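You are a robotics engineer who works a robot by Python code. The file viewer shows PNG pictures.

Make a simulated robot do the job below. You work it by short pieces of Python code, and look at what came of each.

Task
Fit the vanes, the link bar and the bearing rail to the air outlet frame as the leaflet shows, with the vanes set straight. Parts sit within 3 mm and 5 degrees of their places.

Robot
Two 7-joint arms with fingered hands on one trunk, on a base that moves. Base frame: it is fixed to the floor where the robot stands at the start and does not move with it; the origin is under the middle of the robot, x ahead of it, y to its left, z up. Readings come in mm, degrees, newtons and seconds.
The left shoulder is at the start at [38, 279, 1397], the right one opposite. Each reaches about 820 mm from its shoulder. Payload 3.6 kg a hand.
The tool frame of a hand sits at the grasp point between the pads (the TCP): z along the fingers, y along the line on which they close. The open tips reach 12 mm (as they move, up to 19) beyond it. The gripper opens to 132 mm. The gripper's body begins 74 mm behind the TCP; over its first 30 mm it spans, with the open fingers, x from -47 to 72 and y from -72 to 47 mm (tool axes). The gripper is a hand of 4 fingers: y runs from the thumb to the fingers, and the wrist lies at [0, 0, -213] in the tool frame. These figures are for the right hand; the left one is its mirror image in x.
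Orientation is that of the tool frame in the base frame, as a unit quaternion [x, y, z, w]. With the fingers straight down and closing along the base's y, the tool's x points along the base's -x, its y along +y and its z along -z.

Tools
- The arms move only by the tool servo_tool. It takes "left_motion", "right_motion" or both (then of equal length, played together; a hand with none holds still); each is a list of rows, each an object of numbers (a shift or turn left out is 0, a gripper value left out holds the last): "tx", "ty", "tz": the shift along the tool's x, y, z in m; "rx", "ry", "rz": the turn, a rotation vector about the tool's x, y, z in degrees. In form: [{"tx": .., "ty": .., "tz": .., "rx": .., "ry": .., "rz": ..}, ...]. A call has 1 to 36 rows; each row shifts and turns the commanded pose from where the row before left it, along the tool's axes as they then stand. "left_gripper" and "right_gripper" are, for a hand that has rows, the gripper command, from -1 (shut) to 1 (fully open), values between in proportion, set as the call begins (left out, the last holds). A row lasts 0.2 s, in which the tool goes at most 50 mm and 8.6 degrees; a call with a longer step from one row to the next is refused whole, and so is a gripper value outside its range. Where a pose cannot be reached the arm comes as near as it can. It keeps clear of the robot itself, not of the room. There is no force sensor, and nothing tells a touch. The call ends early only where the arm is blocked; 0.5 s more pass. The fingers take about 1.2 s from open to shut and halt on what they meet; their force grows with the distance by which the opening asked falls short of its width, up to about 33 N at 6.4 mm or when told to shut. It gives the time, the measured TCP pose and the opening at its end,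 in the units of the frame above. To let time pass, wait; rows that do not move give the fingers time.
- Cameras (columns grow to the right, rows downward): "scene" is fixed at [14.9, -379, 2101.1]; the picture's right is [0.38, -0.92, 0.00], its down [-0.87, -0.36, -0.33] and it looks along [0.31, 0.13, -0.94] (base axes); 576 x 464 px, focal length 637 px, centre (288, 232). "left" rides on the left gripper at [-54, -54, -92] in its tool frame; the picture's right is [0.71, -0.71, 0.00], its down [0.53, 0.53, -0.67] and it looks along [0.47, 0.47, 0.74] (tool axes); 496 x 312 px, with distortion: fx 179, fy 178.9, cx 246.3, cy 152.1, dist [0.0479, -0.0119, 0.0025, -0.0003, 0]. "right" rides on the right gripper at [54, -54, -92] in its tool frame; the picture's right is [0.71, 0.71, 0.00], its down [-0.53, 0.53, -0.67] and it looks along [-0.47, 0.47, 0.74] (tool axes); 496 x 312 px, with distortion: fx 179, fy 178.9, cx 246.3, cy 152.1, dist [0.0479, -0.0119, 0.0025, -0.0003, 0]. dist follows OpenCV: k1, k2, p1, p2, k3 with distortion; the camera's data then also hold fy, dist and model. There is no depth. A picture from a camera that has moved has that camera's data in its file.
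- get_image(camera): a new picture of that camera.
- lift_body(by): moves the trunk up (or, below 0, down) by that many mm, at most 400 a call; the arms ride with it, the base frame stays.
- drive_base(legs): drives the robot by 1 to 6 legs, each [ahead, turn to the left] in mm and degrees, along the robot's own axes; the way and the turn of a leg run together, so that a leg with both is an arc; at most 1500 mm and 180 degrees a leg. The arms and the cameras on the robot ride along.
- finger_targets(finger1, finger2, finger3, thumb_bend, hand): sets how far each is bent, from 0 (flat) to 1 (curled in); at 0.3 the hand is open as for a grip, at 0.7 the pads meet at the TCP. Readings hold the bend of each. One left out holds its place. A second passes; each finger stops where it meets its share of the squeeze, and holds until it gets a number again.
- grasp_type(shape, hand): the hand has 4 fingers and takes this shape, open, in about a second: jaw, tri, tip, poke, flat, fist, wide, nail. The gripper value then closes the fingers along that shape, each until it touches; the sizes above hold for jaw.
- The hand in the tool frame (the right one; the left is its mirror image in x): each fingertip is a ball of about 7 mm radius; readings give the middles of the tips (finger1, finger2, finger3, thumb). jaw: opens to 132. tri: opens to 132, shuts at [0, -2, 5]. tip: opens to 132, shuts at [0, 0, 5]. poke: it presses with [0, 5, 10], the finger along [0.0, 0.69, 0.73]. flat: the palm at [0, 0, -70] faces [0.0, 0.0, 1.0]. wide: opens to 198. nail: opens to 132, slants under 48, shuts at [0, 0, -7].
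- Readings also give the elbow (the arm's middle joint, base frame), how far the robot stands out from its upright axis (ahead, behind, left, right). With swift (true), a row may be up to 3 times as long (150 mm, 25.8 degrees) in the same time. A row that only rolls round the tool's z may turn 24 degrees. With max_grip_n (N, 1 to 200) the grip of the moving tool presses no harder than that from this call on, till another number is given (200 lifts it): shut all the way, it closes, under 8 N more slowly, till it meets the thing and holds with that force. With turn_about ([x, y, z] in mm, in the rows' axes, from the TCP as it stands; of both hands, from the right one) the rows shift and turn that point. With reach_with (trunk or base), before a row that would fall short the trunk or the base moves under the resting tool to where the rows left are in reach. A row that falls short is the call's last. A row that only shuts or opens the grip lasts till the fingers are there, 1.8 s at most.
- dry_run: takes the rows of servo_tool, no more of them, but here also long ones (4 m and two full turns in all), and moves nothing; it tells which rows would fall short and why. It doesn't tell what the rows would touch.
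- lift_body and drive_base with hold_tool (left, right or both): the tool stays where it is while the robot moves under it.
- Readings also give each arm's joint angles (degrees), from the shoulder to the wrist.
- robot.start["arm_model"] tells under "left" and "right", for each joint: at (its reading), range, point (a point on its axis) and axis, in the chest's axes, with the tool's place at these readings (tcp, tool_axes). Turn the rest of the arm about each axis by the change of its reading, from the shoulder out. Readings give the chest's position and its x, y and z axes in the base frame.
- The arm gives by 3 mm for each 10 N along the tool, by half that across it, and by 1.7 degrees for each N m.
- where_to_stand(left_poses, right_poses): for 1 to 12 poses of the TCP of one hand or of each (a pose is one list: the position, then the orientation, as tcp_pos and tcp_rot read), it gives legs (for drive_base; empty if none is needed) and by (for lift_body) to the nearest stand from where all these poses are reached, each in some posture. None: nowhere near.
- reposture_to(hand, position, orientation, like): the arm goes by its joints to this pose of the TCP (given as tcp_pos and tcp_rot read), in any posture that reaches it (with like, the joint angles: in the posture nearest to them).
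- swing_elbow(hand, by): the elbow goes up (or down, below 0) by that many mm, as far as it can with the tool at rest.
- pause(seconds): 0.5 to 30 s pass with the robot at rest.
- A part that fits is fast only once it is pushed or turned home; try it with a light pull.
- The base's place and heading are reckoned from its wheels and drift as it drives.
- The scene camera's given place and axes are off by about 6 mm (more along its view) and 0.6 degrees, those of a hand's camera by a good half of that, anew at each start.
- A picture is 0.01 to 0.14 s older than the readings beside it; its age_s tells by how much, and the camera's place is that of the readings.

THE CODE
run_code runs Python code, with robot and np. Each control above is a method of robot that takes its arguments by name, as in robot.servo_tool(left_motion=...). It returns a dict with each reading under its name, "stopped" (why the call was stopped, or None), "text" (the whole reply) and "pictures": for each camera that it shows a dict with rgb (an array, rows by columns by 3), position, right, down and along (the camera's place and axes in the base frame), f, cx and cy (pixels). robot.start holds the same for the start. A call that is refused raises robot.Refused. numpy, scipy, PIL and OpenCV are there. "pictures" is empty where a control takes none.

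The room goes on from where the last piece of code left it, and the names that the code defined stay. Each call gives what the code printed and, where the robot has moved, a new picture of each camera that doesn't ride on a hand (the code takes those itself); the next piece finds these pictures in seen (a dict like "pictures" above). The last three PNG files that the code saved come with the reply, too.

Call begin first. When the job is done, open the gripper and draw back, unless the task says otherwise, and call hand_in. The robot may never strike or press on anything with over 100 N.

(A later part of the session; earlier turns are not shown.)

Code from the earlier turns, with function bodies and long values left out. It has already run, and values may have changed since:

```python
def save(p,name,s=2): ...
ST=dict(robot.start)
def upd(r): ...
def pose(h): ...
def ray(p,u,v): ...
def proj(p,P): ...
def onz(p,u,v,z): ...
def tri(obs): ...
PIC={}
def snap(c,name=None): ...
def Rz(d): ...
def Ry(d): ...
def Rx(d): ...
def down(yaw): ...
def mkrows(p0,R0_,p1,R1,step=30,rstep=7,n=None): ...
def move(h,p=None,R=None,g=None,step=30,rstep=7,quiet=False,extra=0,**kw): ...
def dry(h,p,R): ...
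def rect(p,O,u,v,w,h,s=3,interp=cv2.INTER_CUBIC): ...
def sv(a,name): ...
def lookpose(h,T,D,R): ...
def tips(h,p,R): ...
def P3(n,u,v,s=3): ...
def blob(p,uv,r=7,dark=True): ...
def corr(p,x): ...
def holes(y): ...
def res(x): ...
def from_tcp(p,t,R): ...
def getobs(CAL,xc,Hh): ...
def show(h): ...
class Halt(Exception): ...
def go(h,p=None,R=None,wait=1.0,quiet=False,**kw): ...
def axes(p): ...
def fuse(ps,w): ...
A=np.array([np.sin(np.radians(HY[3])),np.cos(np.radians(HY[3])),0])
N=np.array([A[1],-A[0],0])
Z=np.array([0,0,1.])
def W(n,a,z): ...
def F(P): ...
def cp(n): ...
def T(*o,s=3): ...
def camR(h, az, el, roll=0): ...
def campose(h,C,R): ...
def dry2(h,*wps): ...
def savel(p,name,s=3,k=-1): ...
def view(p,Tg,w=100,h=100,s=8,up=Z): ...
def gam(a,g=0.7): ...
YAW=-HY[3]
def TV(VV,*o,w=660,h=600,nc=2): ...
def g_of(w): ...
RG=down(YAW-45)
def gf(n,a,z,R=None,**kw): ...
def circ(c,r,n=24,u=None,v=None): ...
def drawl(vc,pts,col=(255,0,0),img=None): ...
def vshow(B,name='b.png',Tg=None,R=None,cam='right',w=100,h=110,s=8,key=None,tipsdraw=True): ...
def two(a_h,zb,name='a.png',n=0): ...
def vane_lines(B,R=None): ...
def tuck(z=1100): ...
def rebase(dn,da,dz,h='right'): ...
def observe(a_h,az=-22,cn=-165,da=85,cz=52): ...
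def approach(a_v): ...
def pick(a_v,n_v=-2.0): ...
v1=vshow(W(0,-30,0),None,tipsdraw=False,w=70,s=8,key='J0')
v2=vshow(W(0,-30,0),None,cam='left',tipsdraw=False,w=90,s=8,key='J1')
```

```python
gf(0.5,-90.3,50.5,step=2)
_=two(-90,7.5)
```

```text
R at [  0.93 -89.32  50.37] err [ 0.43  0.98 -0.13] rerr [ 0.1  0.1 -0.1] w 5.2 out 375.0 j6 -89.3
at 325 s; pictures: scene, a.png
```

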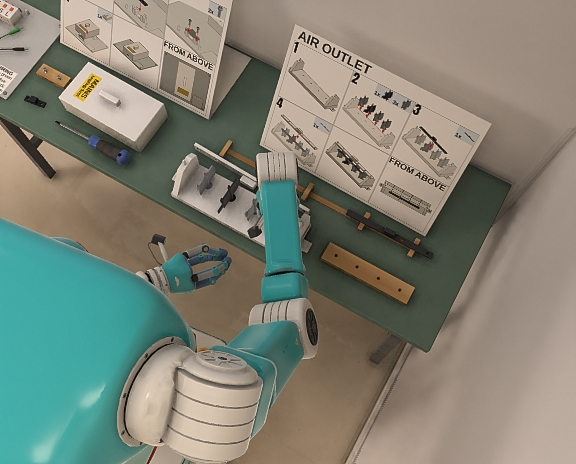

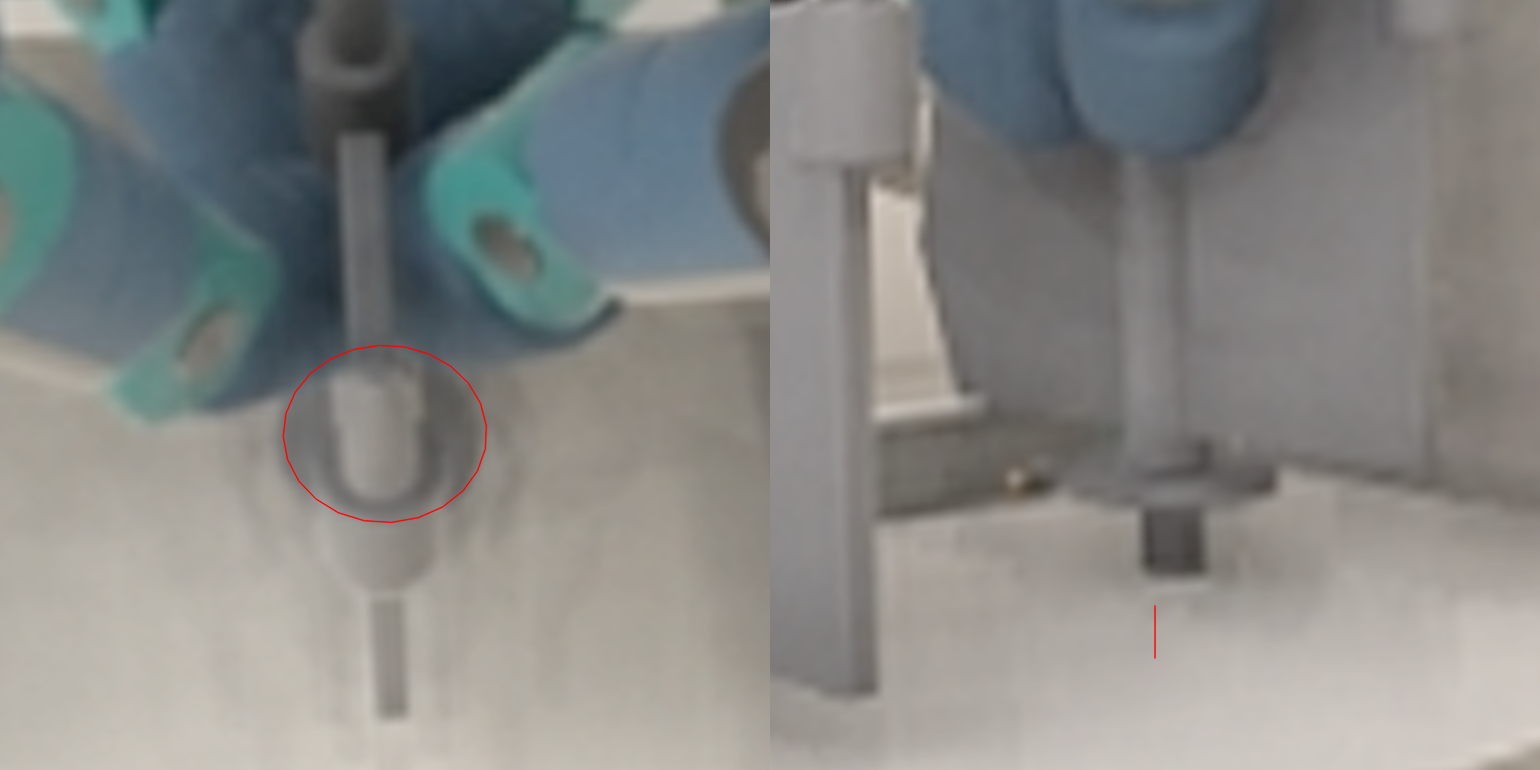

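```python
gf(0.1,-91.3,42.6,step=2)
_=two(-90,0,'a.png')
gf(0.1,-91.3,42.6,g=g_of(28),extra=3)
gf(0.1,-91.3,100,step=12)
v1=vshow(W(0,-90,0),None,tipsdraw=False,w=70,s=8,key='J0')
v2=vshow(W(0,-90,0),None,cam='left',tipsdraw=False,w=90,s=8,key='J1')
sv(np.hstack([v1['rgb'],v2['rgb']]),'b.png')
```

```text
R at [  0.55 -90.27  44.87] err [0.45 1.03 2.27] rerr [ 0.1  0.1 -0.1] w 5.4 out 374.0 j6 -87.7
R at [  0.24 -91.02  42.97] err [0.14 0.28 0.37] rerr [ 0.1  0.1 -0.1] w 29.3 out 374.0 j6 -87.7
R at [ -0.71 -89.93 100.87] err [-0.81  1.37  0.87] rerr [ 0.1  0.1 -0.1] w 29.3 out 382.0 j6 -98.8
at 332 s; pictures: scene, a.png, b.png
```

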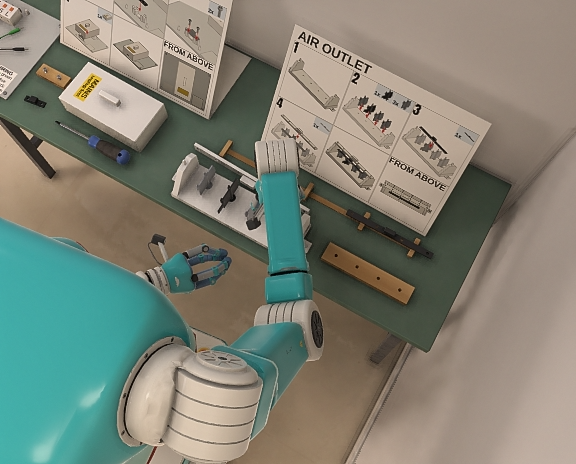

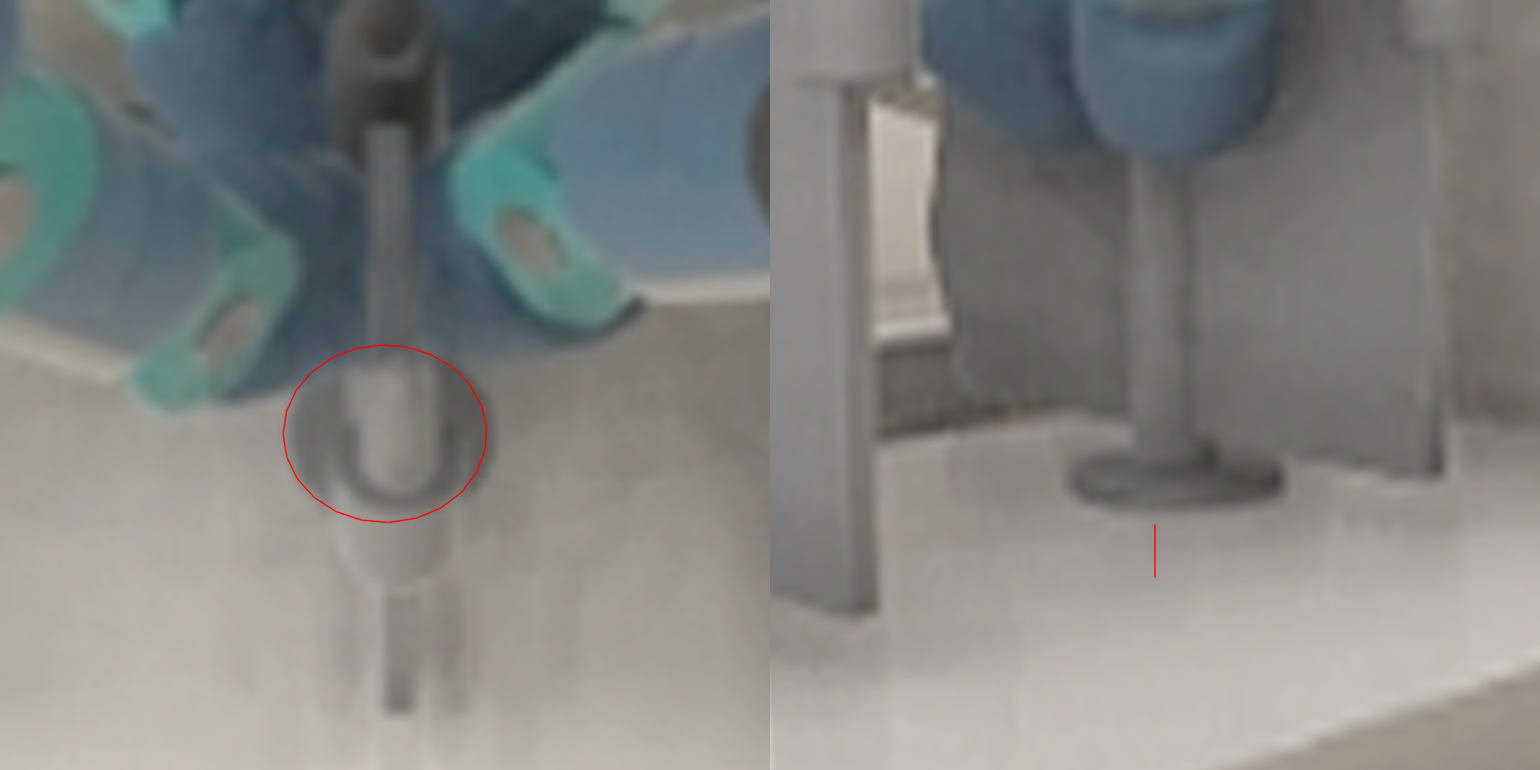

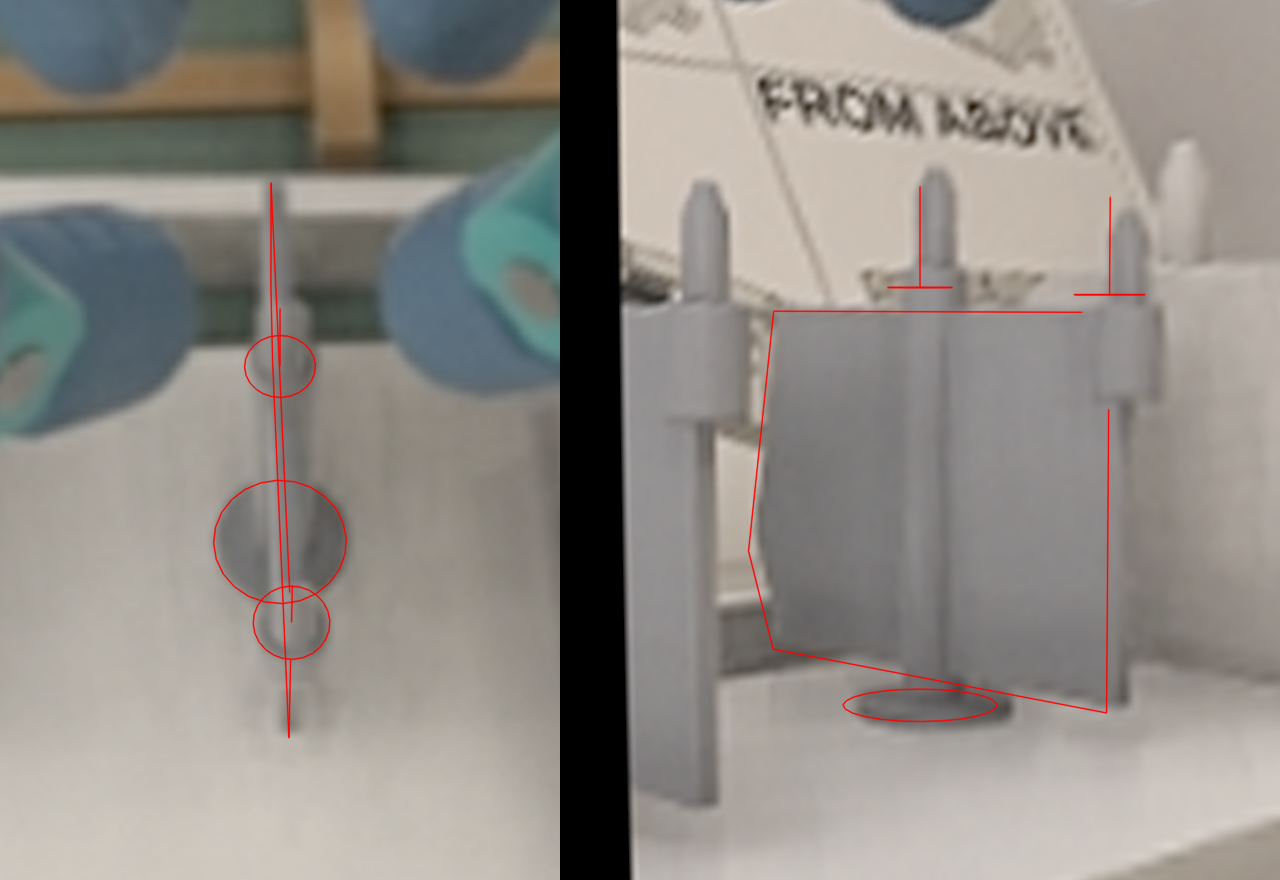

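```python
gf(0,-170,110,wait=0); tuck(1115)
VV=[]
for i,(yaw,P) in enumerate([(YAW-45,(60,-305,70)),(YAW-45,(95,-305,55)),(YAW-90,(80,-305,60)),(YAW-135,(70,-305,60))]):
    if i==0: gf(40,-260,100,g=g_of(70),wait=0)
    gf(*P,down(yaw))
    p=snap('right','K%d'%i); VV.append(view(p,W(96,-305,5),130,100,6))
sv(gam(np.vstack([np.hstack([v['rgb'] for v in VV[:2]]),np.hstack([v['rgb'] for v in VV[2:]])]),0.6),'a.png')
save(PIC['K0'],'b.png',3)
```

```text
R at [   0.48 -169.96  111.07] err [0.48 0.04 1.07] rerr [ 0.1  0.1 -0.1] w 29.3 out 428.0 j6 -101.1
tuck None [158.2, -356.1, 1114.9] 428.0 [20.1, 17.3, -17.1, 87.9, 22.9, -101.1, -15.4] [0.48 0.04 1.07]
R at [  40.66 -258.19  102.07] err [0.66 1.81 2.07] rerr [ 0.1  0.1 -0.1] w 69.5 out 467.0 j6 -94.6
R at [  59.37 -303.24   72.37] err [-0.63  1.76  2.37] rerr [ 0.1  0.1 -0.1] w 69.5 out 476.0 j6 -86.2
R at [  94.19 -302.72   57.67] err [-0.81  2.28  2.67] rerr [ 0.1  0.1 -0.1] w 69.5 out 465.0 j6 -78.4
R at [  79.43 -303.95   61.07] err [-0.57  1.05  1.07] rerr [ 0.2 -0.  -0.1] w 69.5 out 473.0 j6 -83.5
R at [  70.45 -303.21   61.87] err [0.45 1.79 1.87] rerr [-0.3  0.   0. ] w 69.5 out 462.0 j6 -86.8
at 348 s; pictures: scene, a.png, b.png
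```

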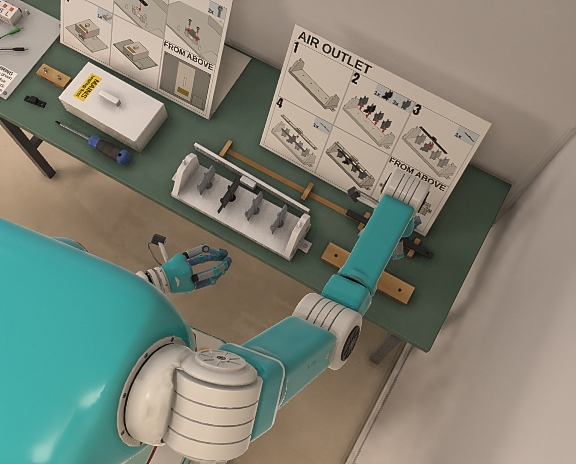

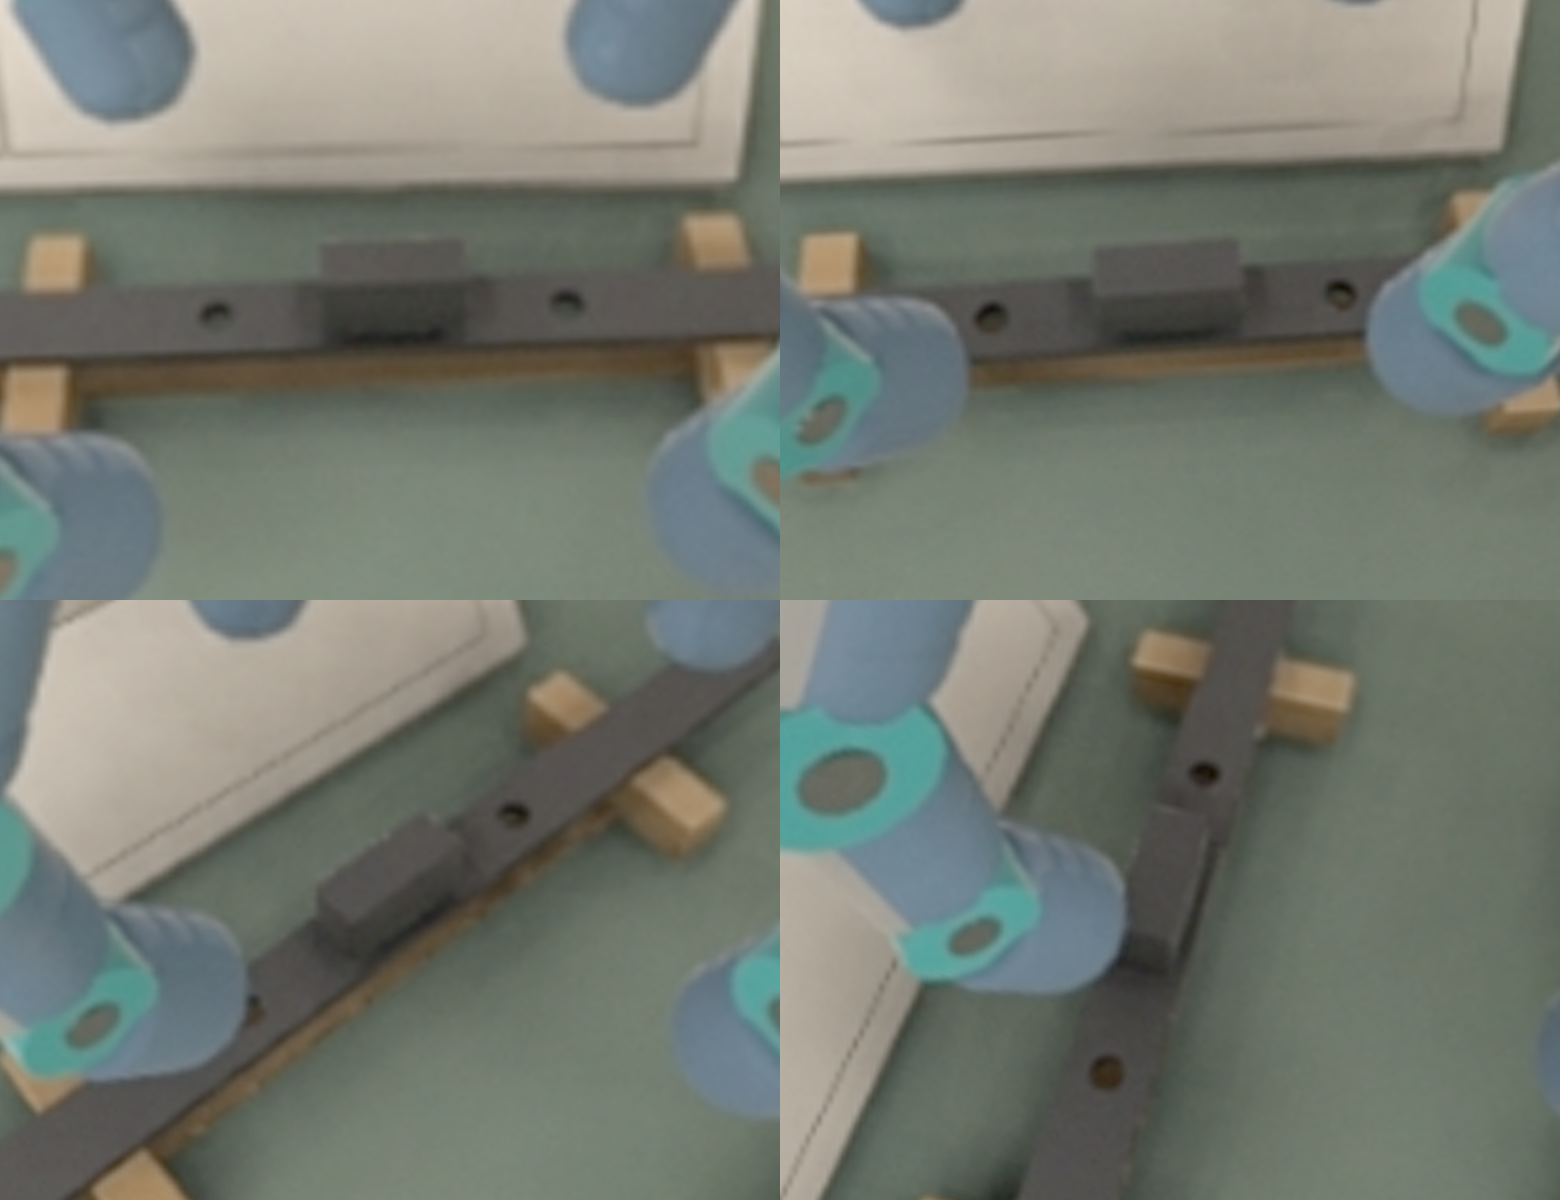

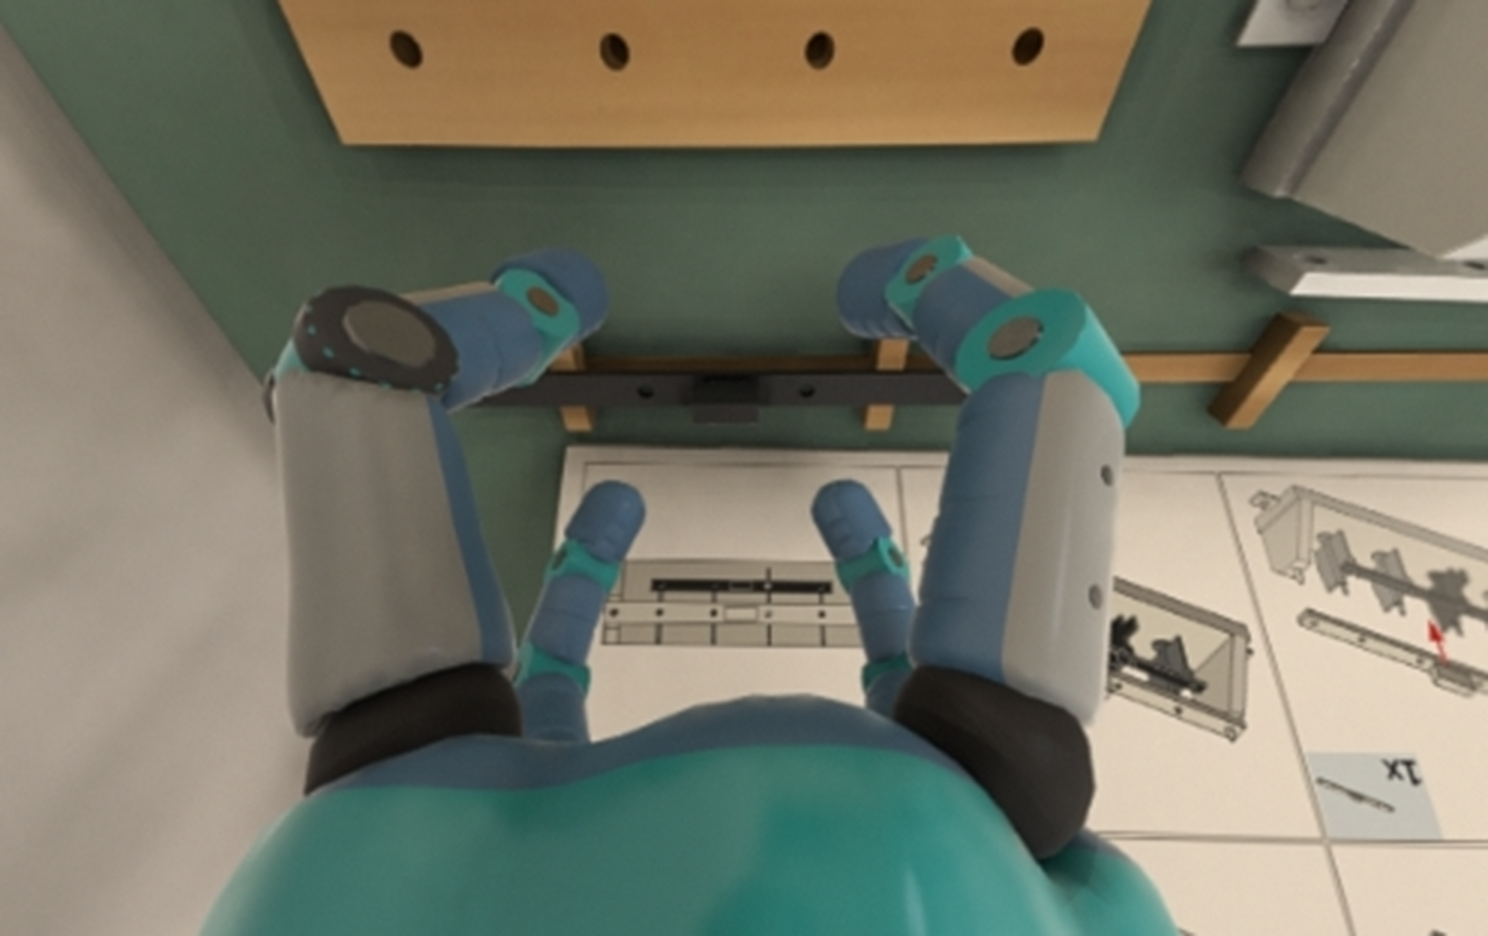

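```python
k=dict(w=780,h=600)
print('hole L',TV(VV,(216,316),(990,319),(1107,1072),**k))
print('hole R',TV(VV,(567,303),(1340,296),(514,815),(1205,774),**k))
print('block far L',TV(VV,(322,244),(1094,249),(319,890),**k))
print('block far R',TV(VV,(463,240),(1238,240),(425,817),(1158,808),**k))
print('block near R',TV(VV,(466,279),(1243,287),(459,841),(1207,815),**k))
print('block near L',TV(VV,(321,283),(1094,296),(353,918),(1174,940),**k))
print('block near L base',TV(VV,(324,341),(1099,341),(362,958),(1163,977),**k))
print('stand far R corner',TV(VV,(736,214),(561,673),(1146,630),**k))
print('stand near R corner',TV(VV,(724,802),(1354,673),**k))
print('leaflet corner',TV(VV,(738,183),(1501,151),(527,641),(1089,621),**k))
```

```text
hole L (array([  97.59, -274.99,   -0.24]), [0.48, 0.68, 0.3])
hole R (array([  97.44, -335.24,   -0.15]), [0.34, 0.58, 0.51, 0.31])
block far L (array([  99.93, -293.76,   15.58]), [0.52, 0.56, 0.29])
block far R (array([ 101.27, -316.85,   13.21]), [0.51, 0.46, 0.66, 0.07])
block near R (array([  92.73, -316.79,   14.39]), [0.24, 0.61, 0.23, 0.26])
block near L (array([  91.95, -293.58,   15.66]), [0.49, 0.65, 0.84, 0.69])
block near L base (array([  92.7 , -294.04,   -0.67]), [0.69, 1.47, 2.14, 1.29])
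stand far R corner (array([ 119.42, -370.63,   -4.97]), [0.39, 0.5, 0.22])
stand near R corner (array([  75.78, -370.3 ,   -4.47]), [0.02, 0.02])
leaflet corner (array([ 133.8 , -375.67,  -11.57]), [0.53, 0.66, 0.86, 0.35])
at 348 s; pictures: none, as the robot has not moved
```

```python
rebase(0,1.0,1.2)
def box(c,hn,ha,z0,z1,R=None):
    R=np.stack([N,A,Z],1) if R is None else R
    sq=lambda z:np.array([[-hn,-ha,z],[hn,-ha,z],[hn,ha,z],[-hn,ha,z],[-hn,-ha,z]])
    return [c+sq(z0)@R.T,c+sq(z1)@R.T]
def link_lines(c,R=None):
    R=np.stack([N,A,Z],1) if R is None else R
    return box(c,4.5,11.7,0,15,R)+box(c,6.5,102,0,0,R)[:1]+[circ(c+R[:,1]*a,3,u=R[:,0],v=R[:,1]) for a in(-90,-30,30,90)]
def lshow(lines,Tg,w=130,h=90,s=8,cam='right',key=None,g=.6,tipsdraw=False):
    p=snap(cam,key); vc=view(p,Tg,w,h,s); vc['rgb']=gam(vc['rgb'],g)
    for l in lines: drawl(vc,l)
    if tipsdraw:
        t,Rm=pose('right')
        for f in ST['right_fingertips']:
            c=t+Rm@np.array(f); drawl(vc,circ(c,7,u=vc['right'],v=vc['down']),(0,255,0))
    return vc
gf(90,-305.2,60,RG,g=g_of(36),wait=0)
gf(97.2,-305.2,35,wait=0.5)
gf(97.2,-305.2,14,step=7)
Lc=W(97.2,-305.2,-0.3)
sv(lshow(link_lines(Lc),Lc+[0,0,8],tipsdraw=True,s=10)['rgb'],'a.png')
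```

```text
R at [  88.32 -304.1    58.57] err [-1.68  1.1  -1.43] rerr [-0.1 -0.1 -0. ] w 35.4 out 464.0 j6 -79.6
R at [  96.22 -305.89   33.87] err [-0.98 -0.69 -1.13] rerr [-0.1 -0.1 -0.1] w 35.4 out 459.0 j6 -71.9
R at [  98.01 -304.14   14.47] err [0.81 1.06 0.47] rerr [-0.1 -0.1 -0.1] w 35.4 out 459.0 j6 -62.9
at 356 s; pictures: scene, a.png
```

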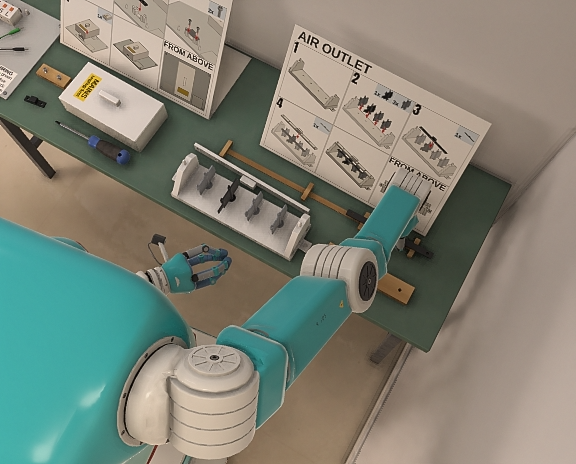

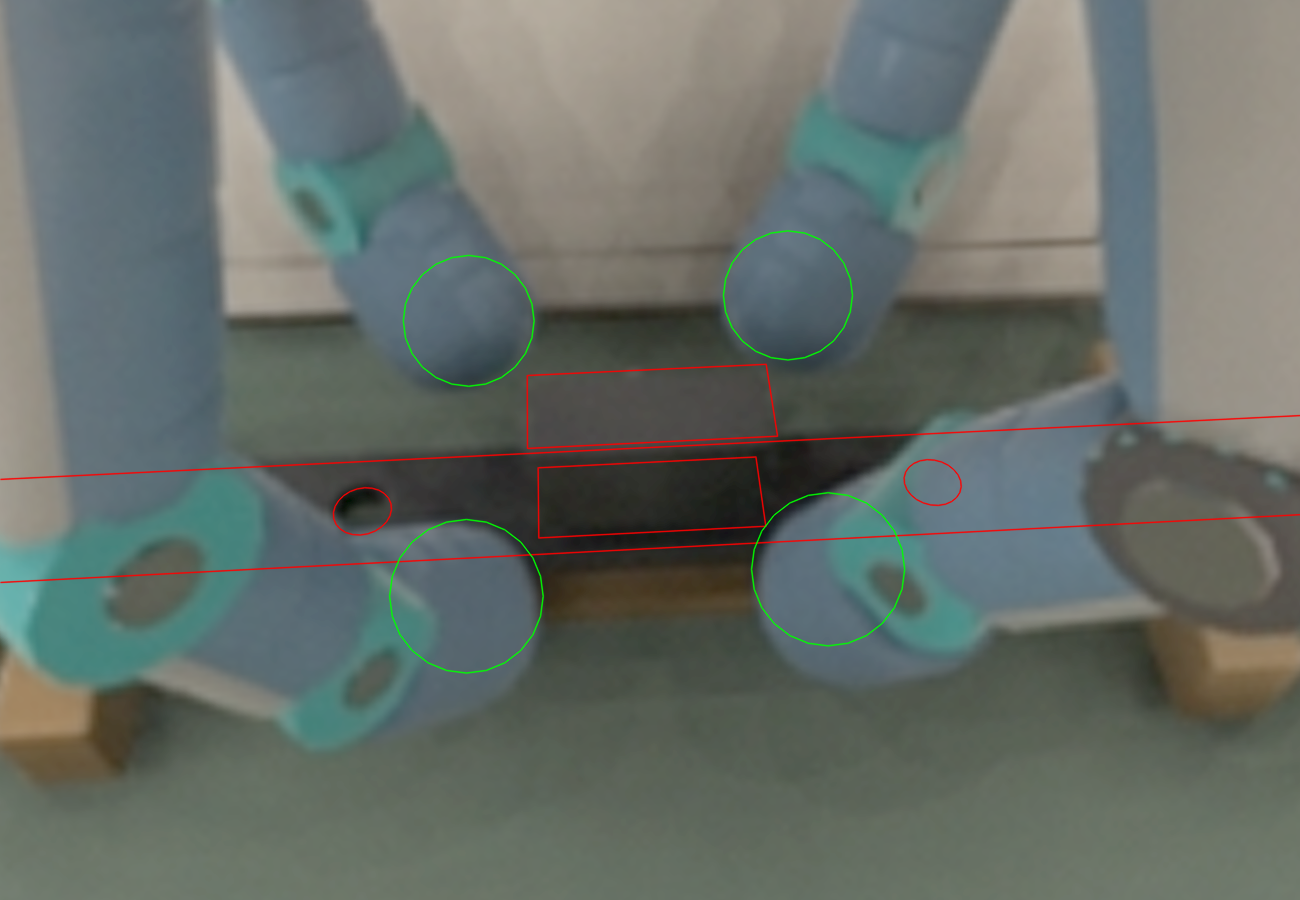

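```python
gf(96.9,-306.2,14)
v0=lshow(link_lines(Lc),Lc+[0,0,8],tipsdraw=True,s=7,w=230,h=70)
gf(96.9,-306.2,14,g=-1,max_grip_n=15,extra=3); print(ST['right_fingertips'])
v1=lshow(link_lines(Lc),Lc+[0,0,8],tipsdraw=True,s=7,w=230,h=70,key='LK0')
sv(np.vstack([v0['rgb'],v1['rgb']]),'a.png')
```

```text
R at [  96.8  -305.71   15.37] err [-0.1   0.49  1.37] rerr [-0.1 -0.1 -0.1] w 35.4 out 460.0 j6 -61.8
R at [  96.8  -305.71   15.37] err [-0.1   0.49  1.37] rerr [-0.1 -0.1 -0.1] w 14.8 out 454.0 j6 -61.8
[[12.4, -0.1, 4.9], [-0.5, 12.8, 3.8], [-13.4, -0.6, 3.9], [0.2, -12.3, 3.4]]
at 360 s; pictures: scene, a.png
```

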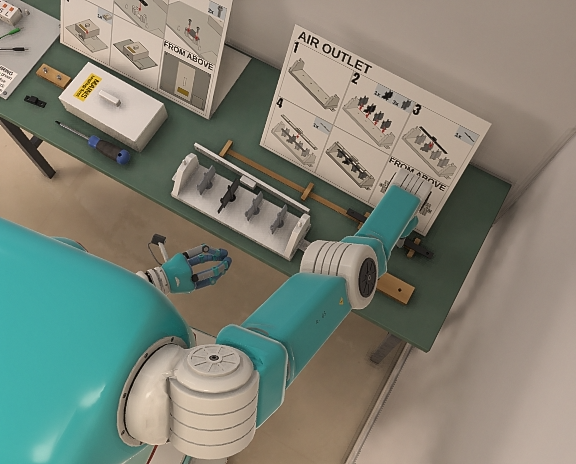

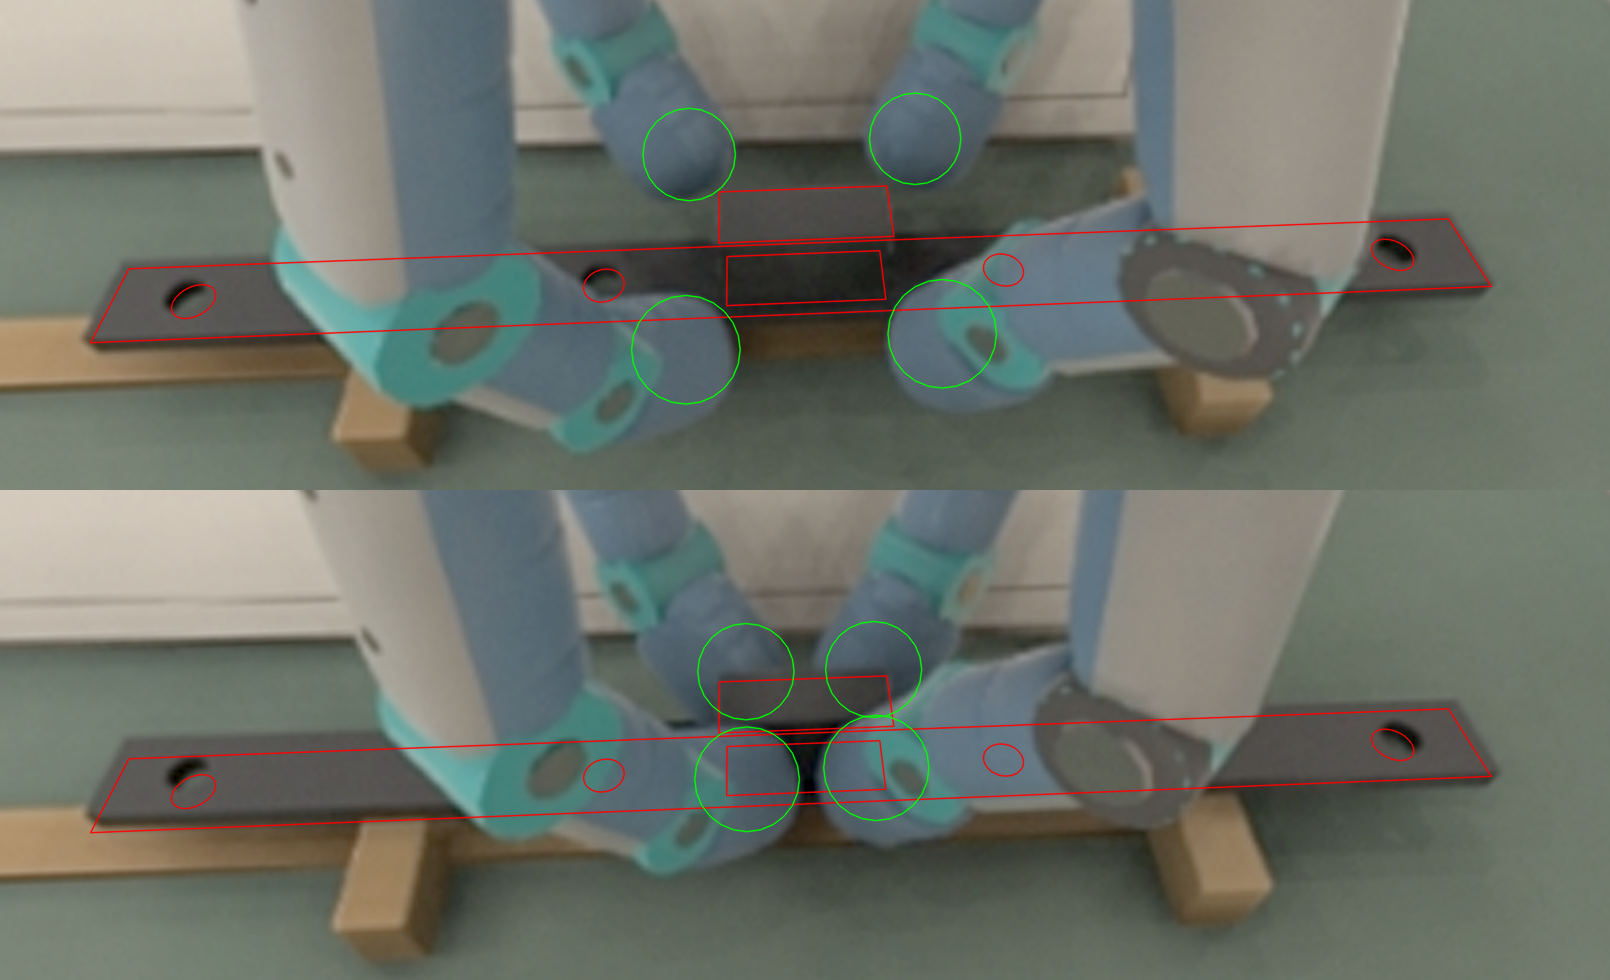

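```python
gf(96.9,-306.2,30,step=6,wait=0)
gf(80,-306.2,70,step=15,wait=0)
gf(30,-306.2,115,step=20,wait=0.5)
v1=lshow(link_lines(W(30.3,-305.2,100.7)),W(30.3,-305.2,108),s=7,w=230,h=70,key='LK1')
sv(v1['rgb'],'a.png')
R=camR('left',-30,6,90); P=campose('left',W(-175,150,66),R); print(F(P))
if dry2('left',(P,R)): go('left',P,R,g=g_of(60))
save(snap('left','O2'),'b.png',3)
```

```text
R at [  97.89 -305.57   32.17] err [0.99 0.63 2.17] rerr [-0.3 -0.  -0.1] w 14.8 out 454.0 j6 -70.5
R at [  80.72 -306.1    69.97] err [ 0.72  0.1  -0.03] rerr [-0.3 -0.  -0.1] w 14.8 out 470.0 j6 -83.2
R at [  28.78 -305.33  112.37] err [-1.22  0.87 -2.63] rerr [-0.1 -0.1 -0.1] w 14.9 out 496.0 j6 -95.8
[-119.78   44.39   56.38]
1 every row is in reach
left pos [339.6 -35.8 870.8] err [-0.55 -2.33 -1.31] rerr [-0.1  0.1  0.1] w 60.1 j [   9.    5.  -74.   59. -105.  -46.   -4.] out 496.0 stop None
at 367 s; pictures: scene, a.png, b.png
```

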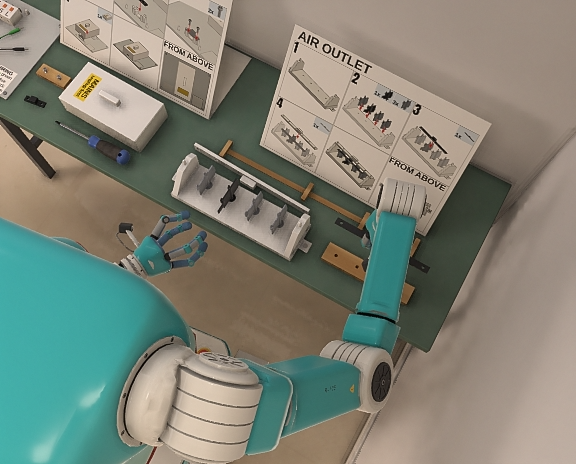

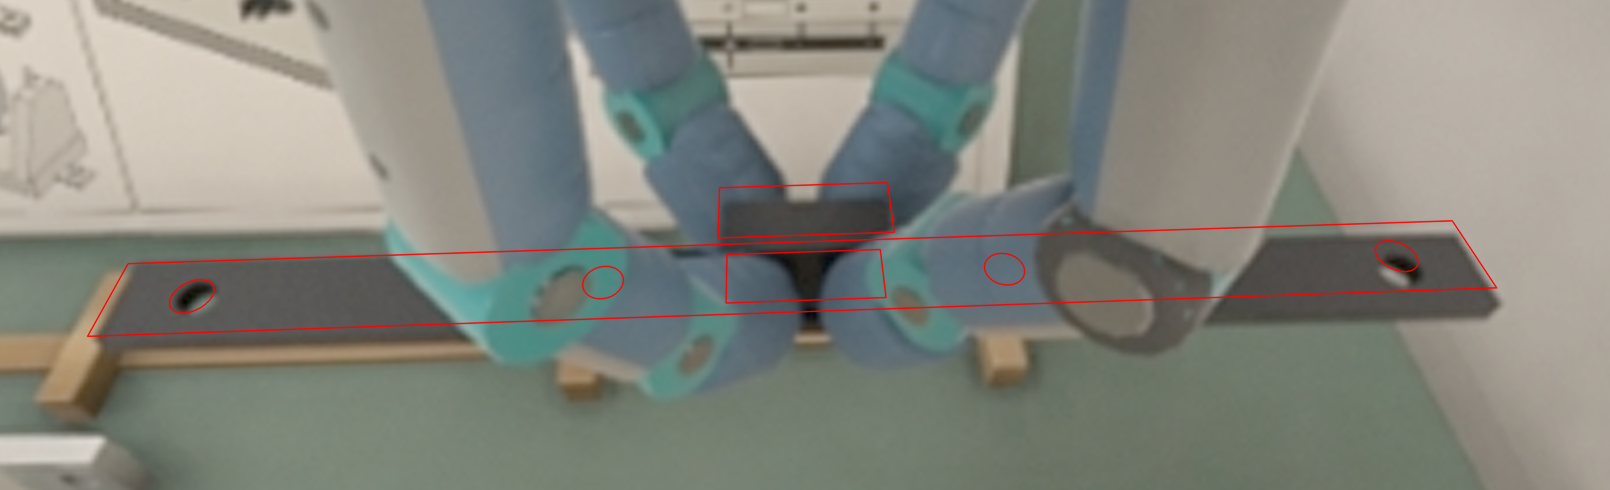

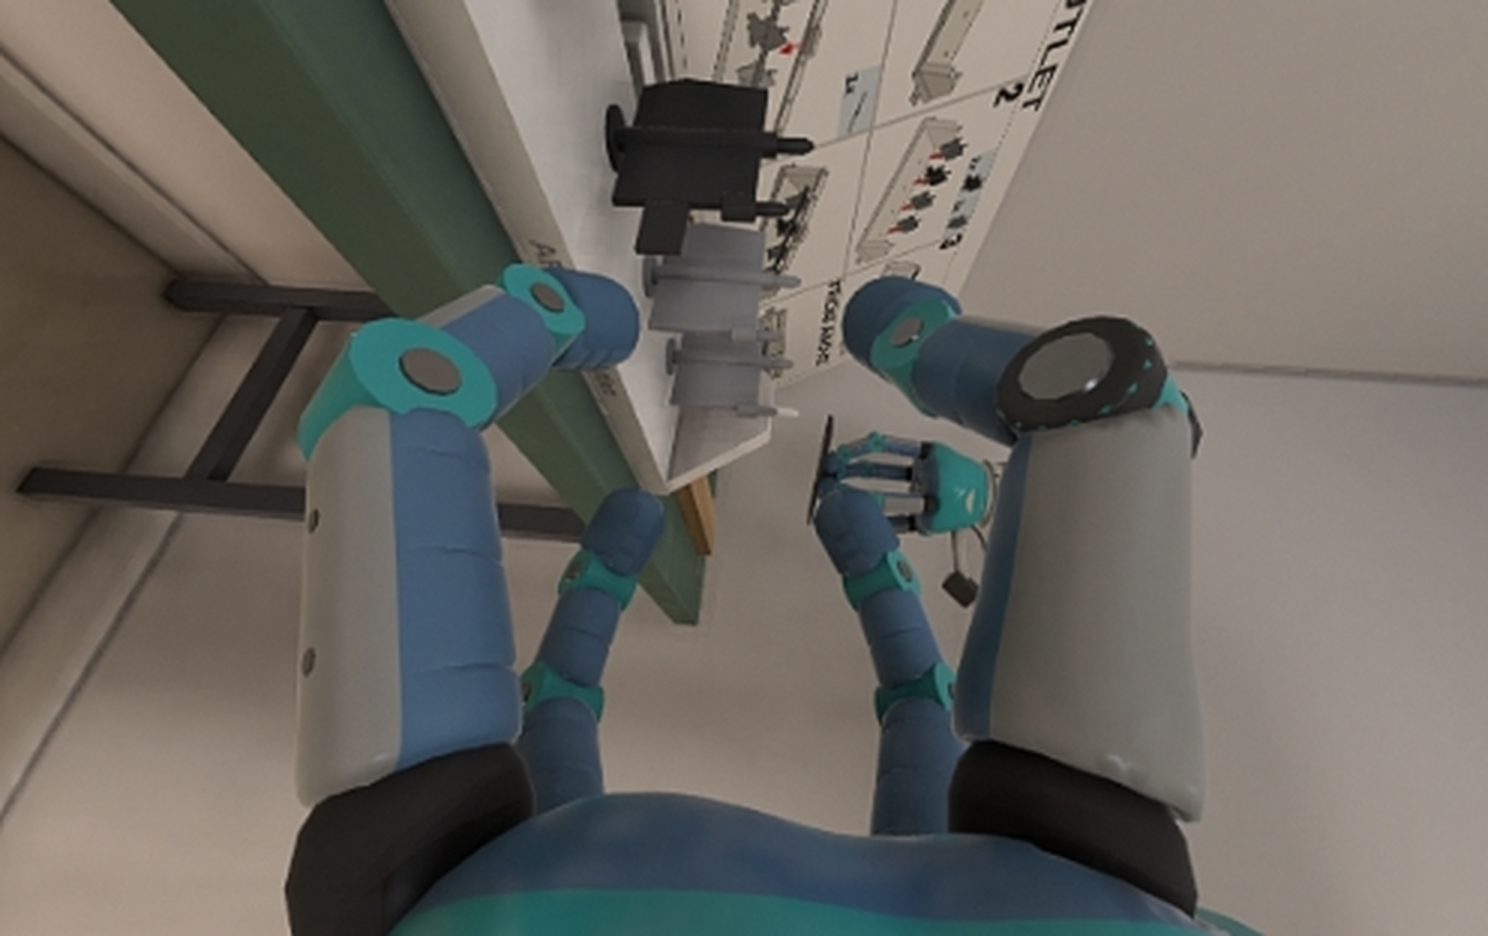

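```python
R=camR('left',-21,6,90); P=campose('left',W(-185,160,66),R); print(F(P))
if dry2('left',(P,R)): go('left',P,R)
gf(-30,-200,120,wait=0)
gf(-30,-1,120,wait=0)
gf(-30,-1,92,step=10)
def pins_lines():
    L=[]
    for a in (90,30,-30,-90):
        L+=[circ(W(-30,a,51),4),np.array([W(-30,a,51),W(-30,a,62)]),np.array([W(-30,a,5),W(-30,a,40)])]
    return L
v0=lshow(link_lines(W(-29.7,0,77.7))+pins_lines(),W(-30,0,70),s=7,w=230,h=90,key='LK2')
v1=lshow([],W(-30,15,62),s=8,w=200,h=80,key='LK3',cam='left',g=.8)
sv(v0['rgb'],'a.png'); sv(v1['rgb'],'b.png')
```

```text
[-113.94   64.32   56.38]
1 every row is in reach
left pos [348.5 -16.5 870. ] err [-0.03 -2.04 -2.11] rerr [-0.2  0.2 -0.2] w 60.1 j [   6.    3.  -71.   58. -103.  -51.   -7.] out 496.0 stop None
R at [ -30.68 -200.05  118.77] err [-0.68 -0.05 -1.23] rerr [-0.3 -0.  -0.1] w 14.8 out 456.0 j6 -103.4
R at [-31.15  -0.63 120.47] err [-1.15  0.37  0.47] rerr [-0.3 -0.  -0.1] w 14.8 out 345.0 j6 -101.9
R at [-29.21  -0.78  91.17] err [ 0.79  0.22 -0.83] rerr [-0.1 -0.1 -0.1] w 14.9 out 345.0 j6 -96.5
at 377 s; pictures: scene, a.png, b.png
```

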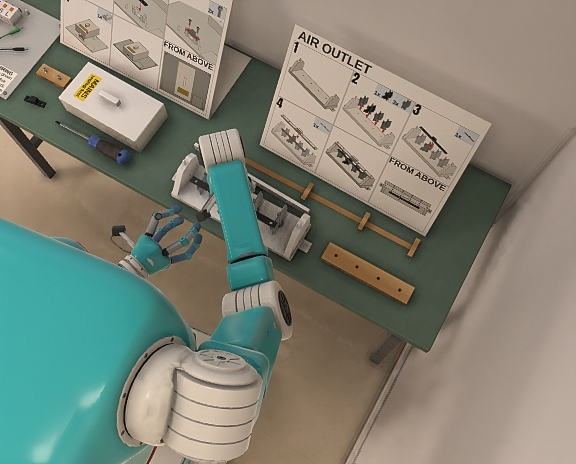

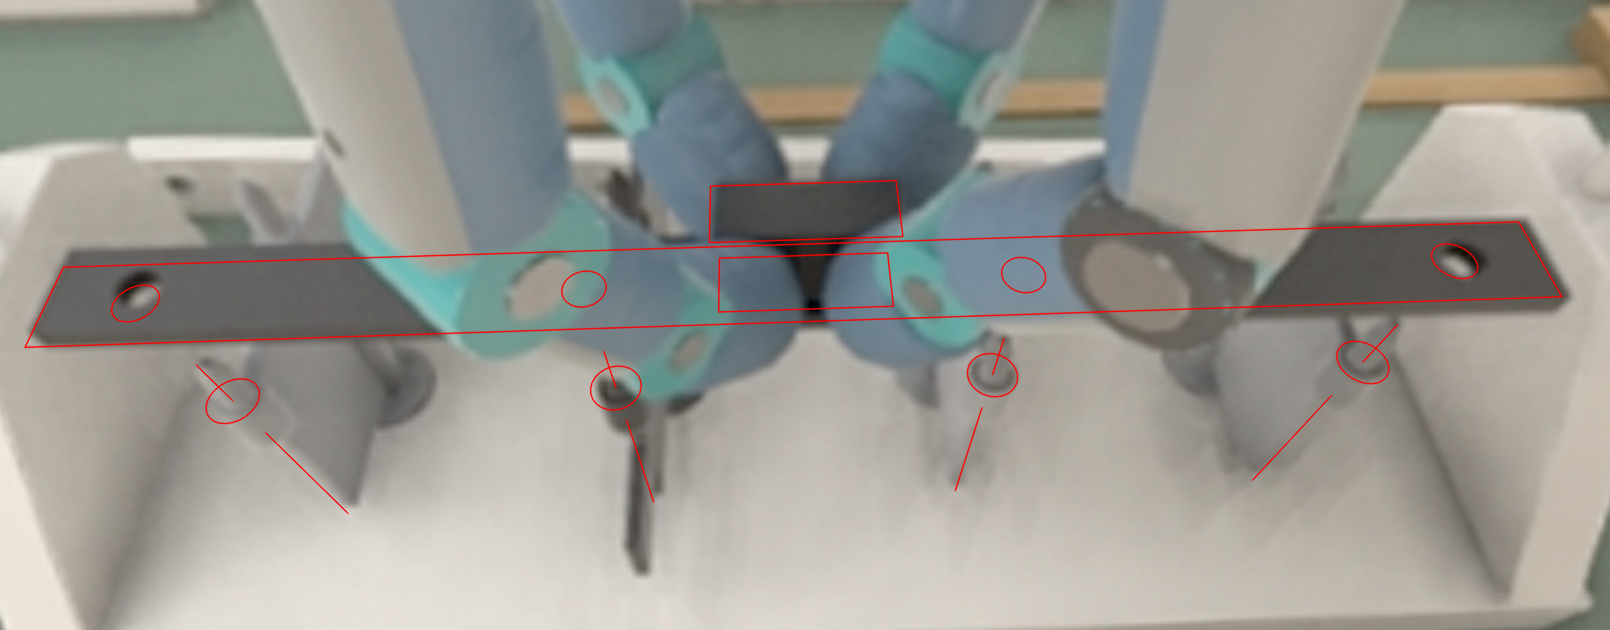

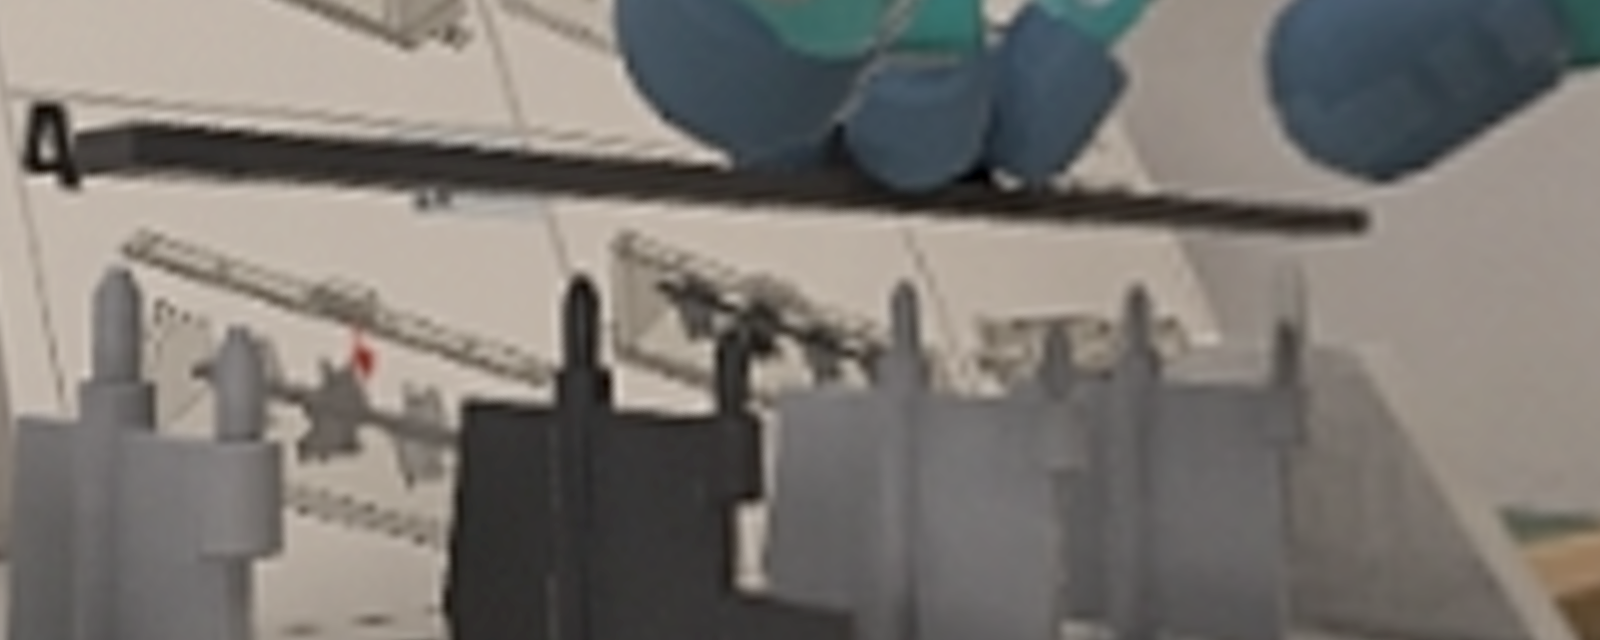

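```python
def tiles(p,Ts,w=40,h=45,s=10,g=.7,nc=4,stretch=False):
    VV=[view(p,Tg,w,h,s) for Tg in Ts]
    ims=[gam(v['rgb'],g) for v in VV]
    if stretch:
        ims=[np.clip((i.astype(float)-np.percentile(i,.5))/(np.percentile(i,99.5)-np.percentile(i,.5))*255,0,255).astype(np.uint8) for i in ims]
    rows=[np.hstack(ims[i:i+nc]) for i in range(0,len(ims),nc)]
    return VV,np.vstack(rows)
VR,im1=tiles(PIC['LK2'],[W(-30,a,62) for a in (90,30,-30,-90)],stretch=True)
VL,im2=tiles(PIC['LK3'],[W(-24,a,65) for a in (95,30,-30,-92)],stretch=True)
sv(np.vstack([im1,im2]),'a.png')
```

```text
at 377 s; pictures: a.png
```

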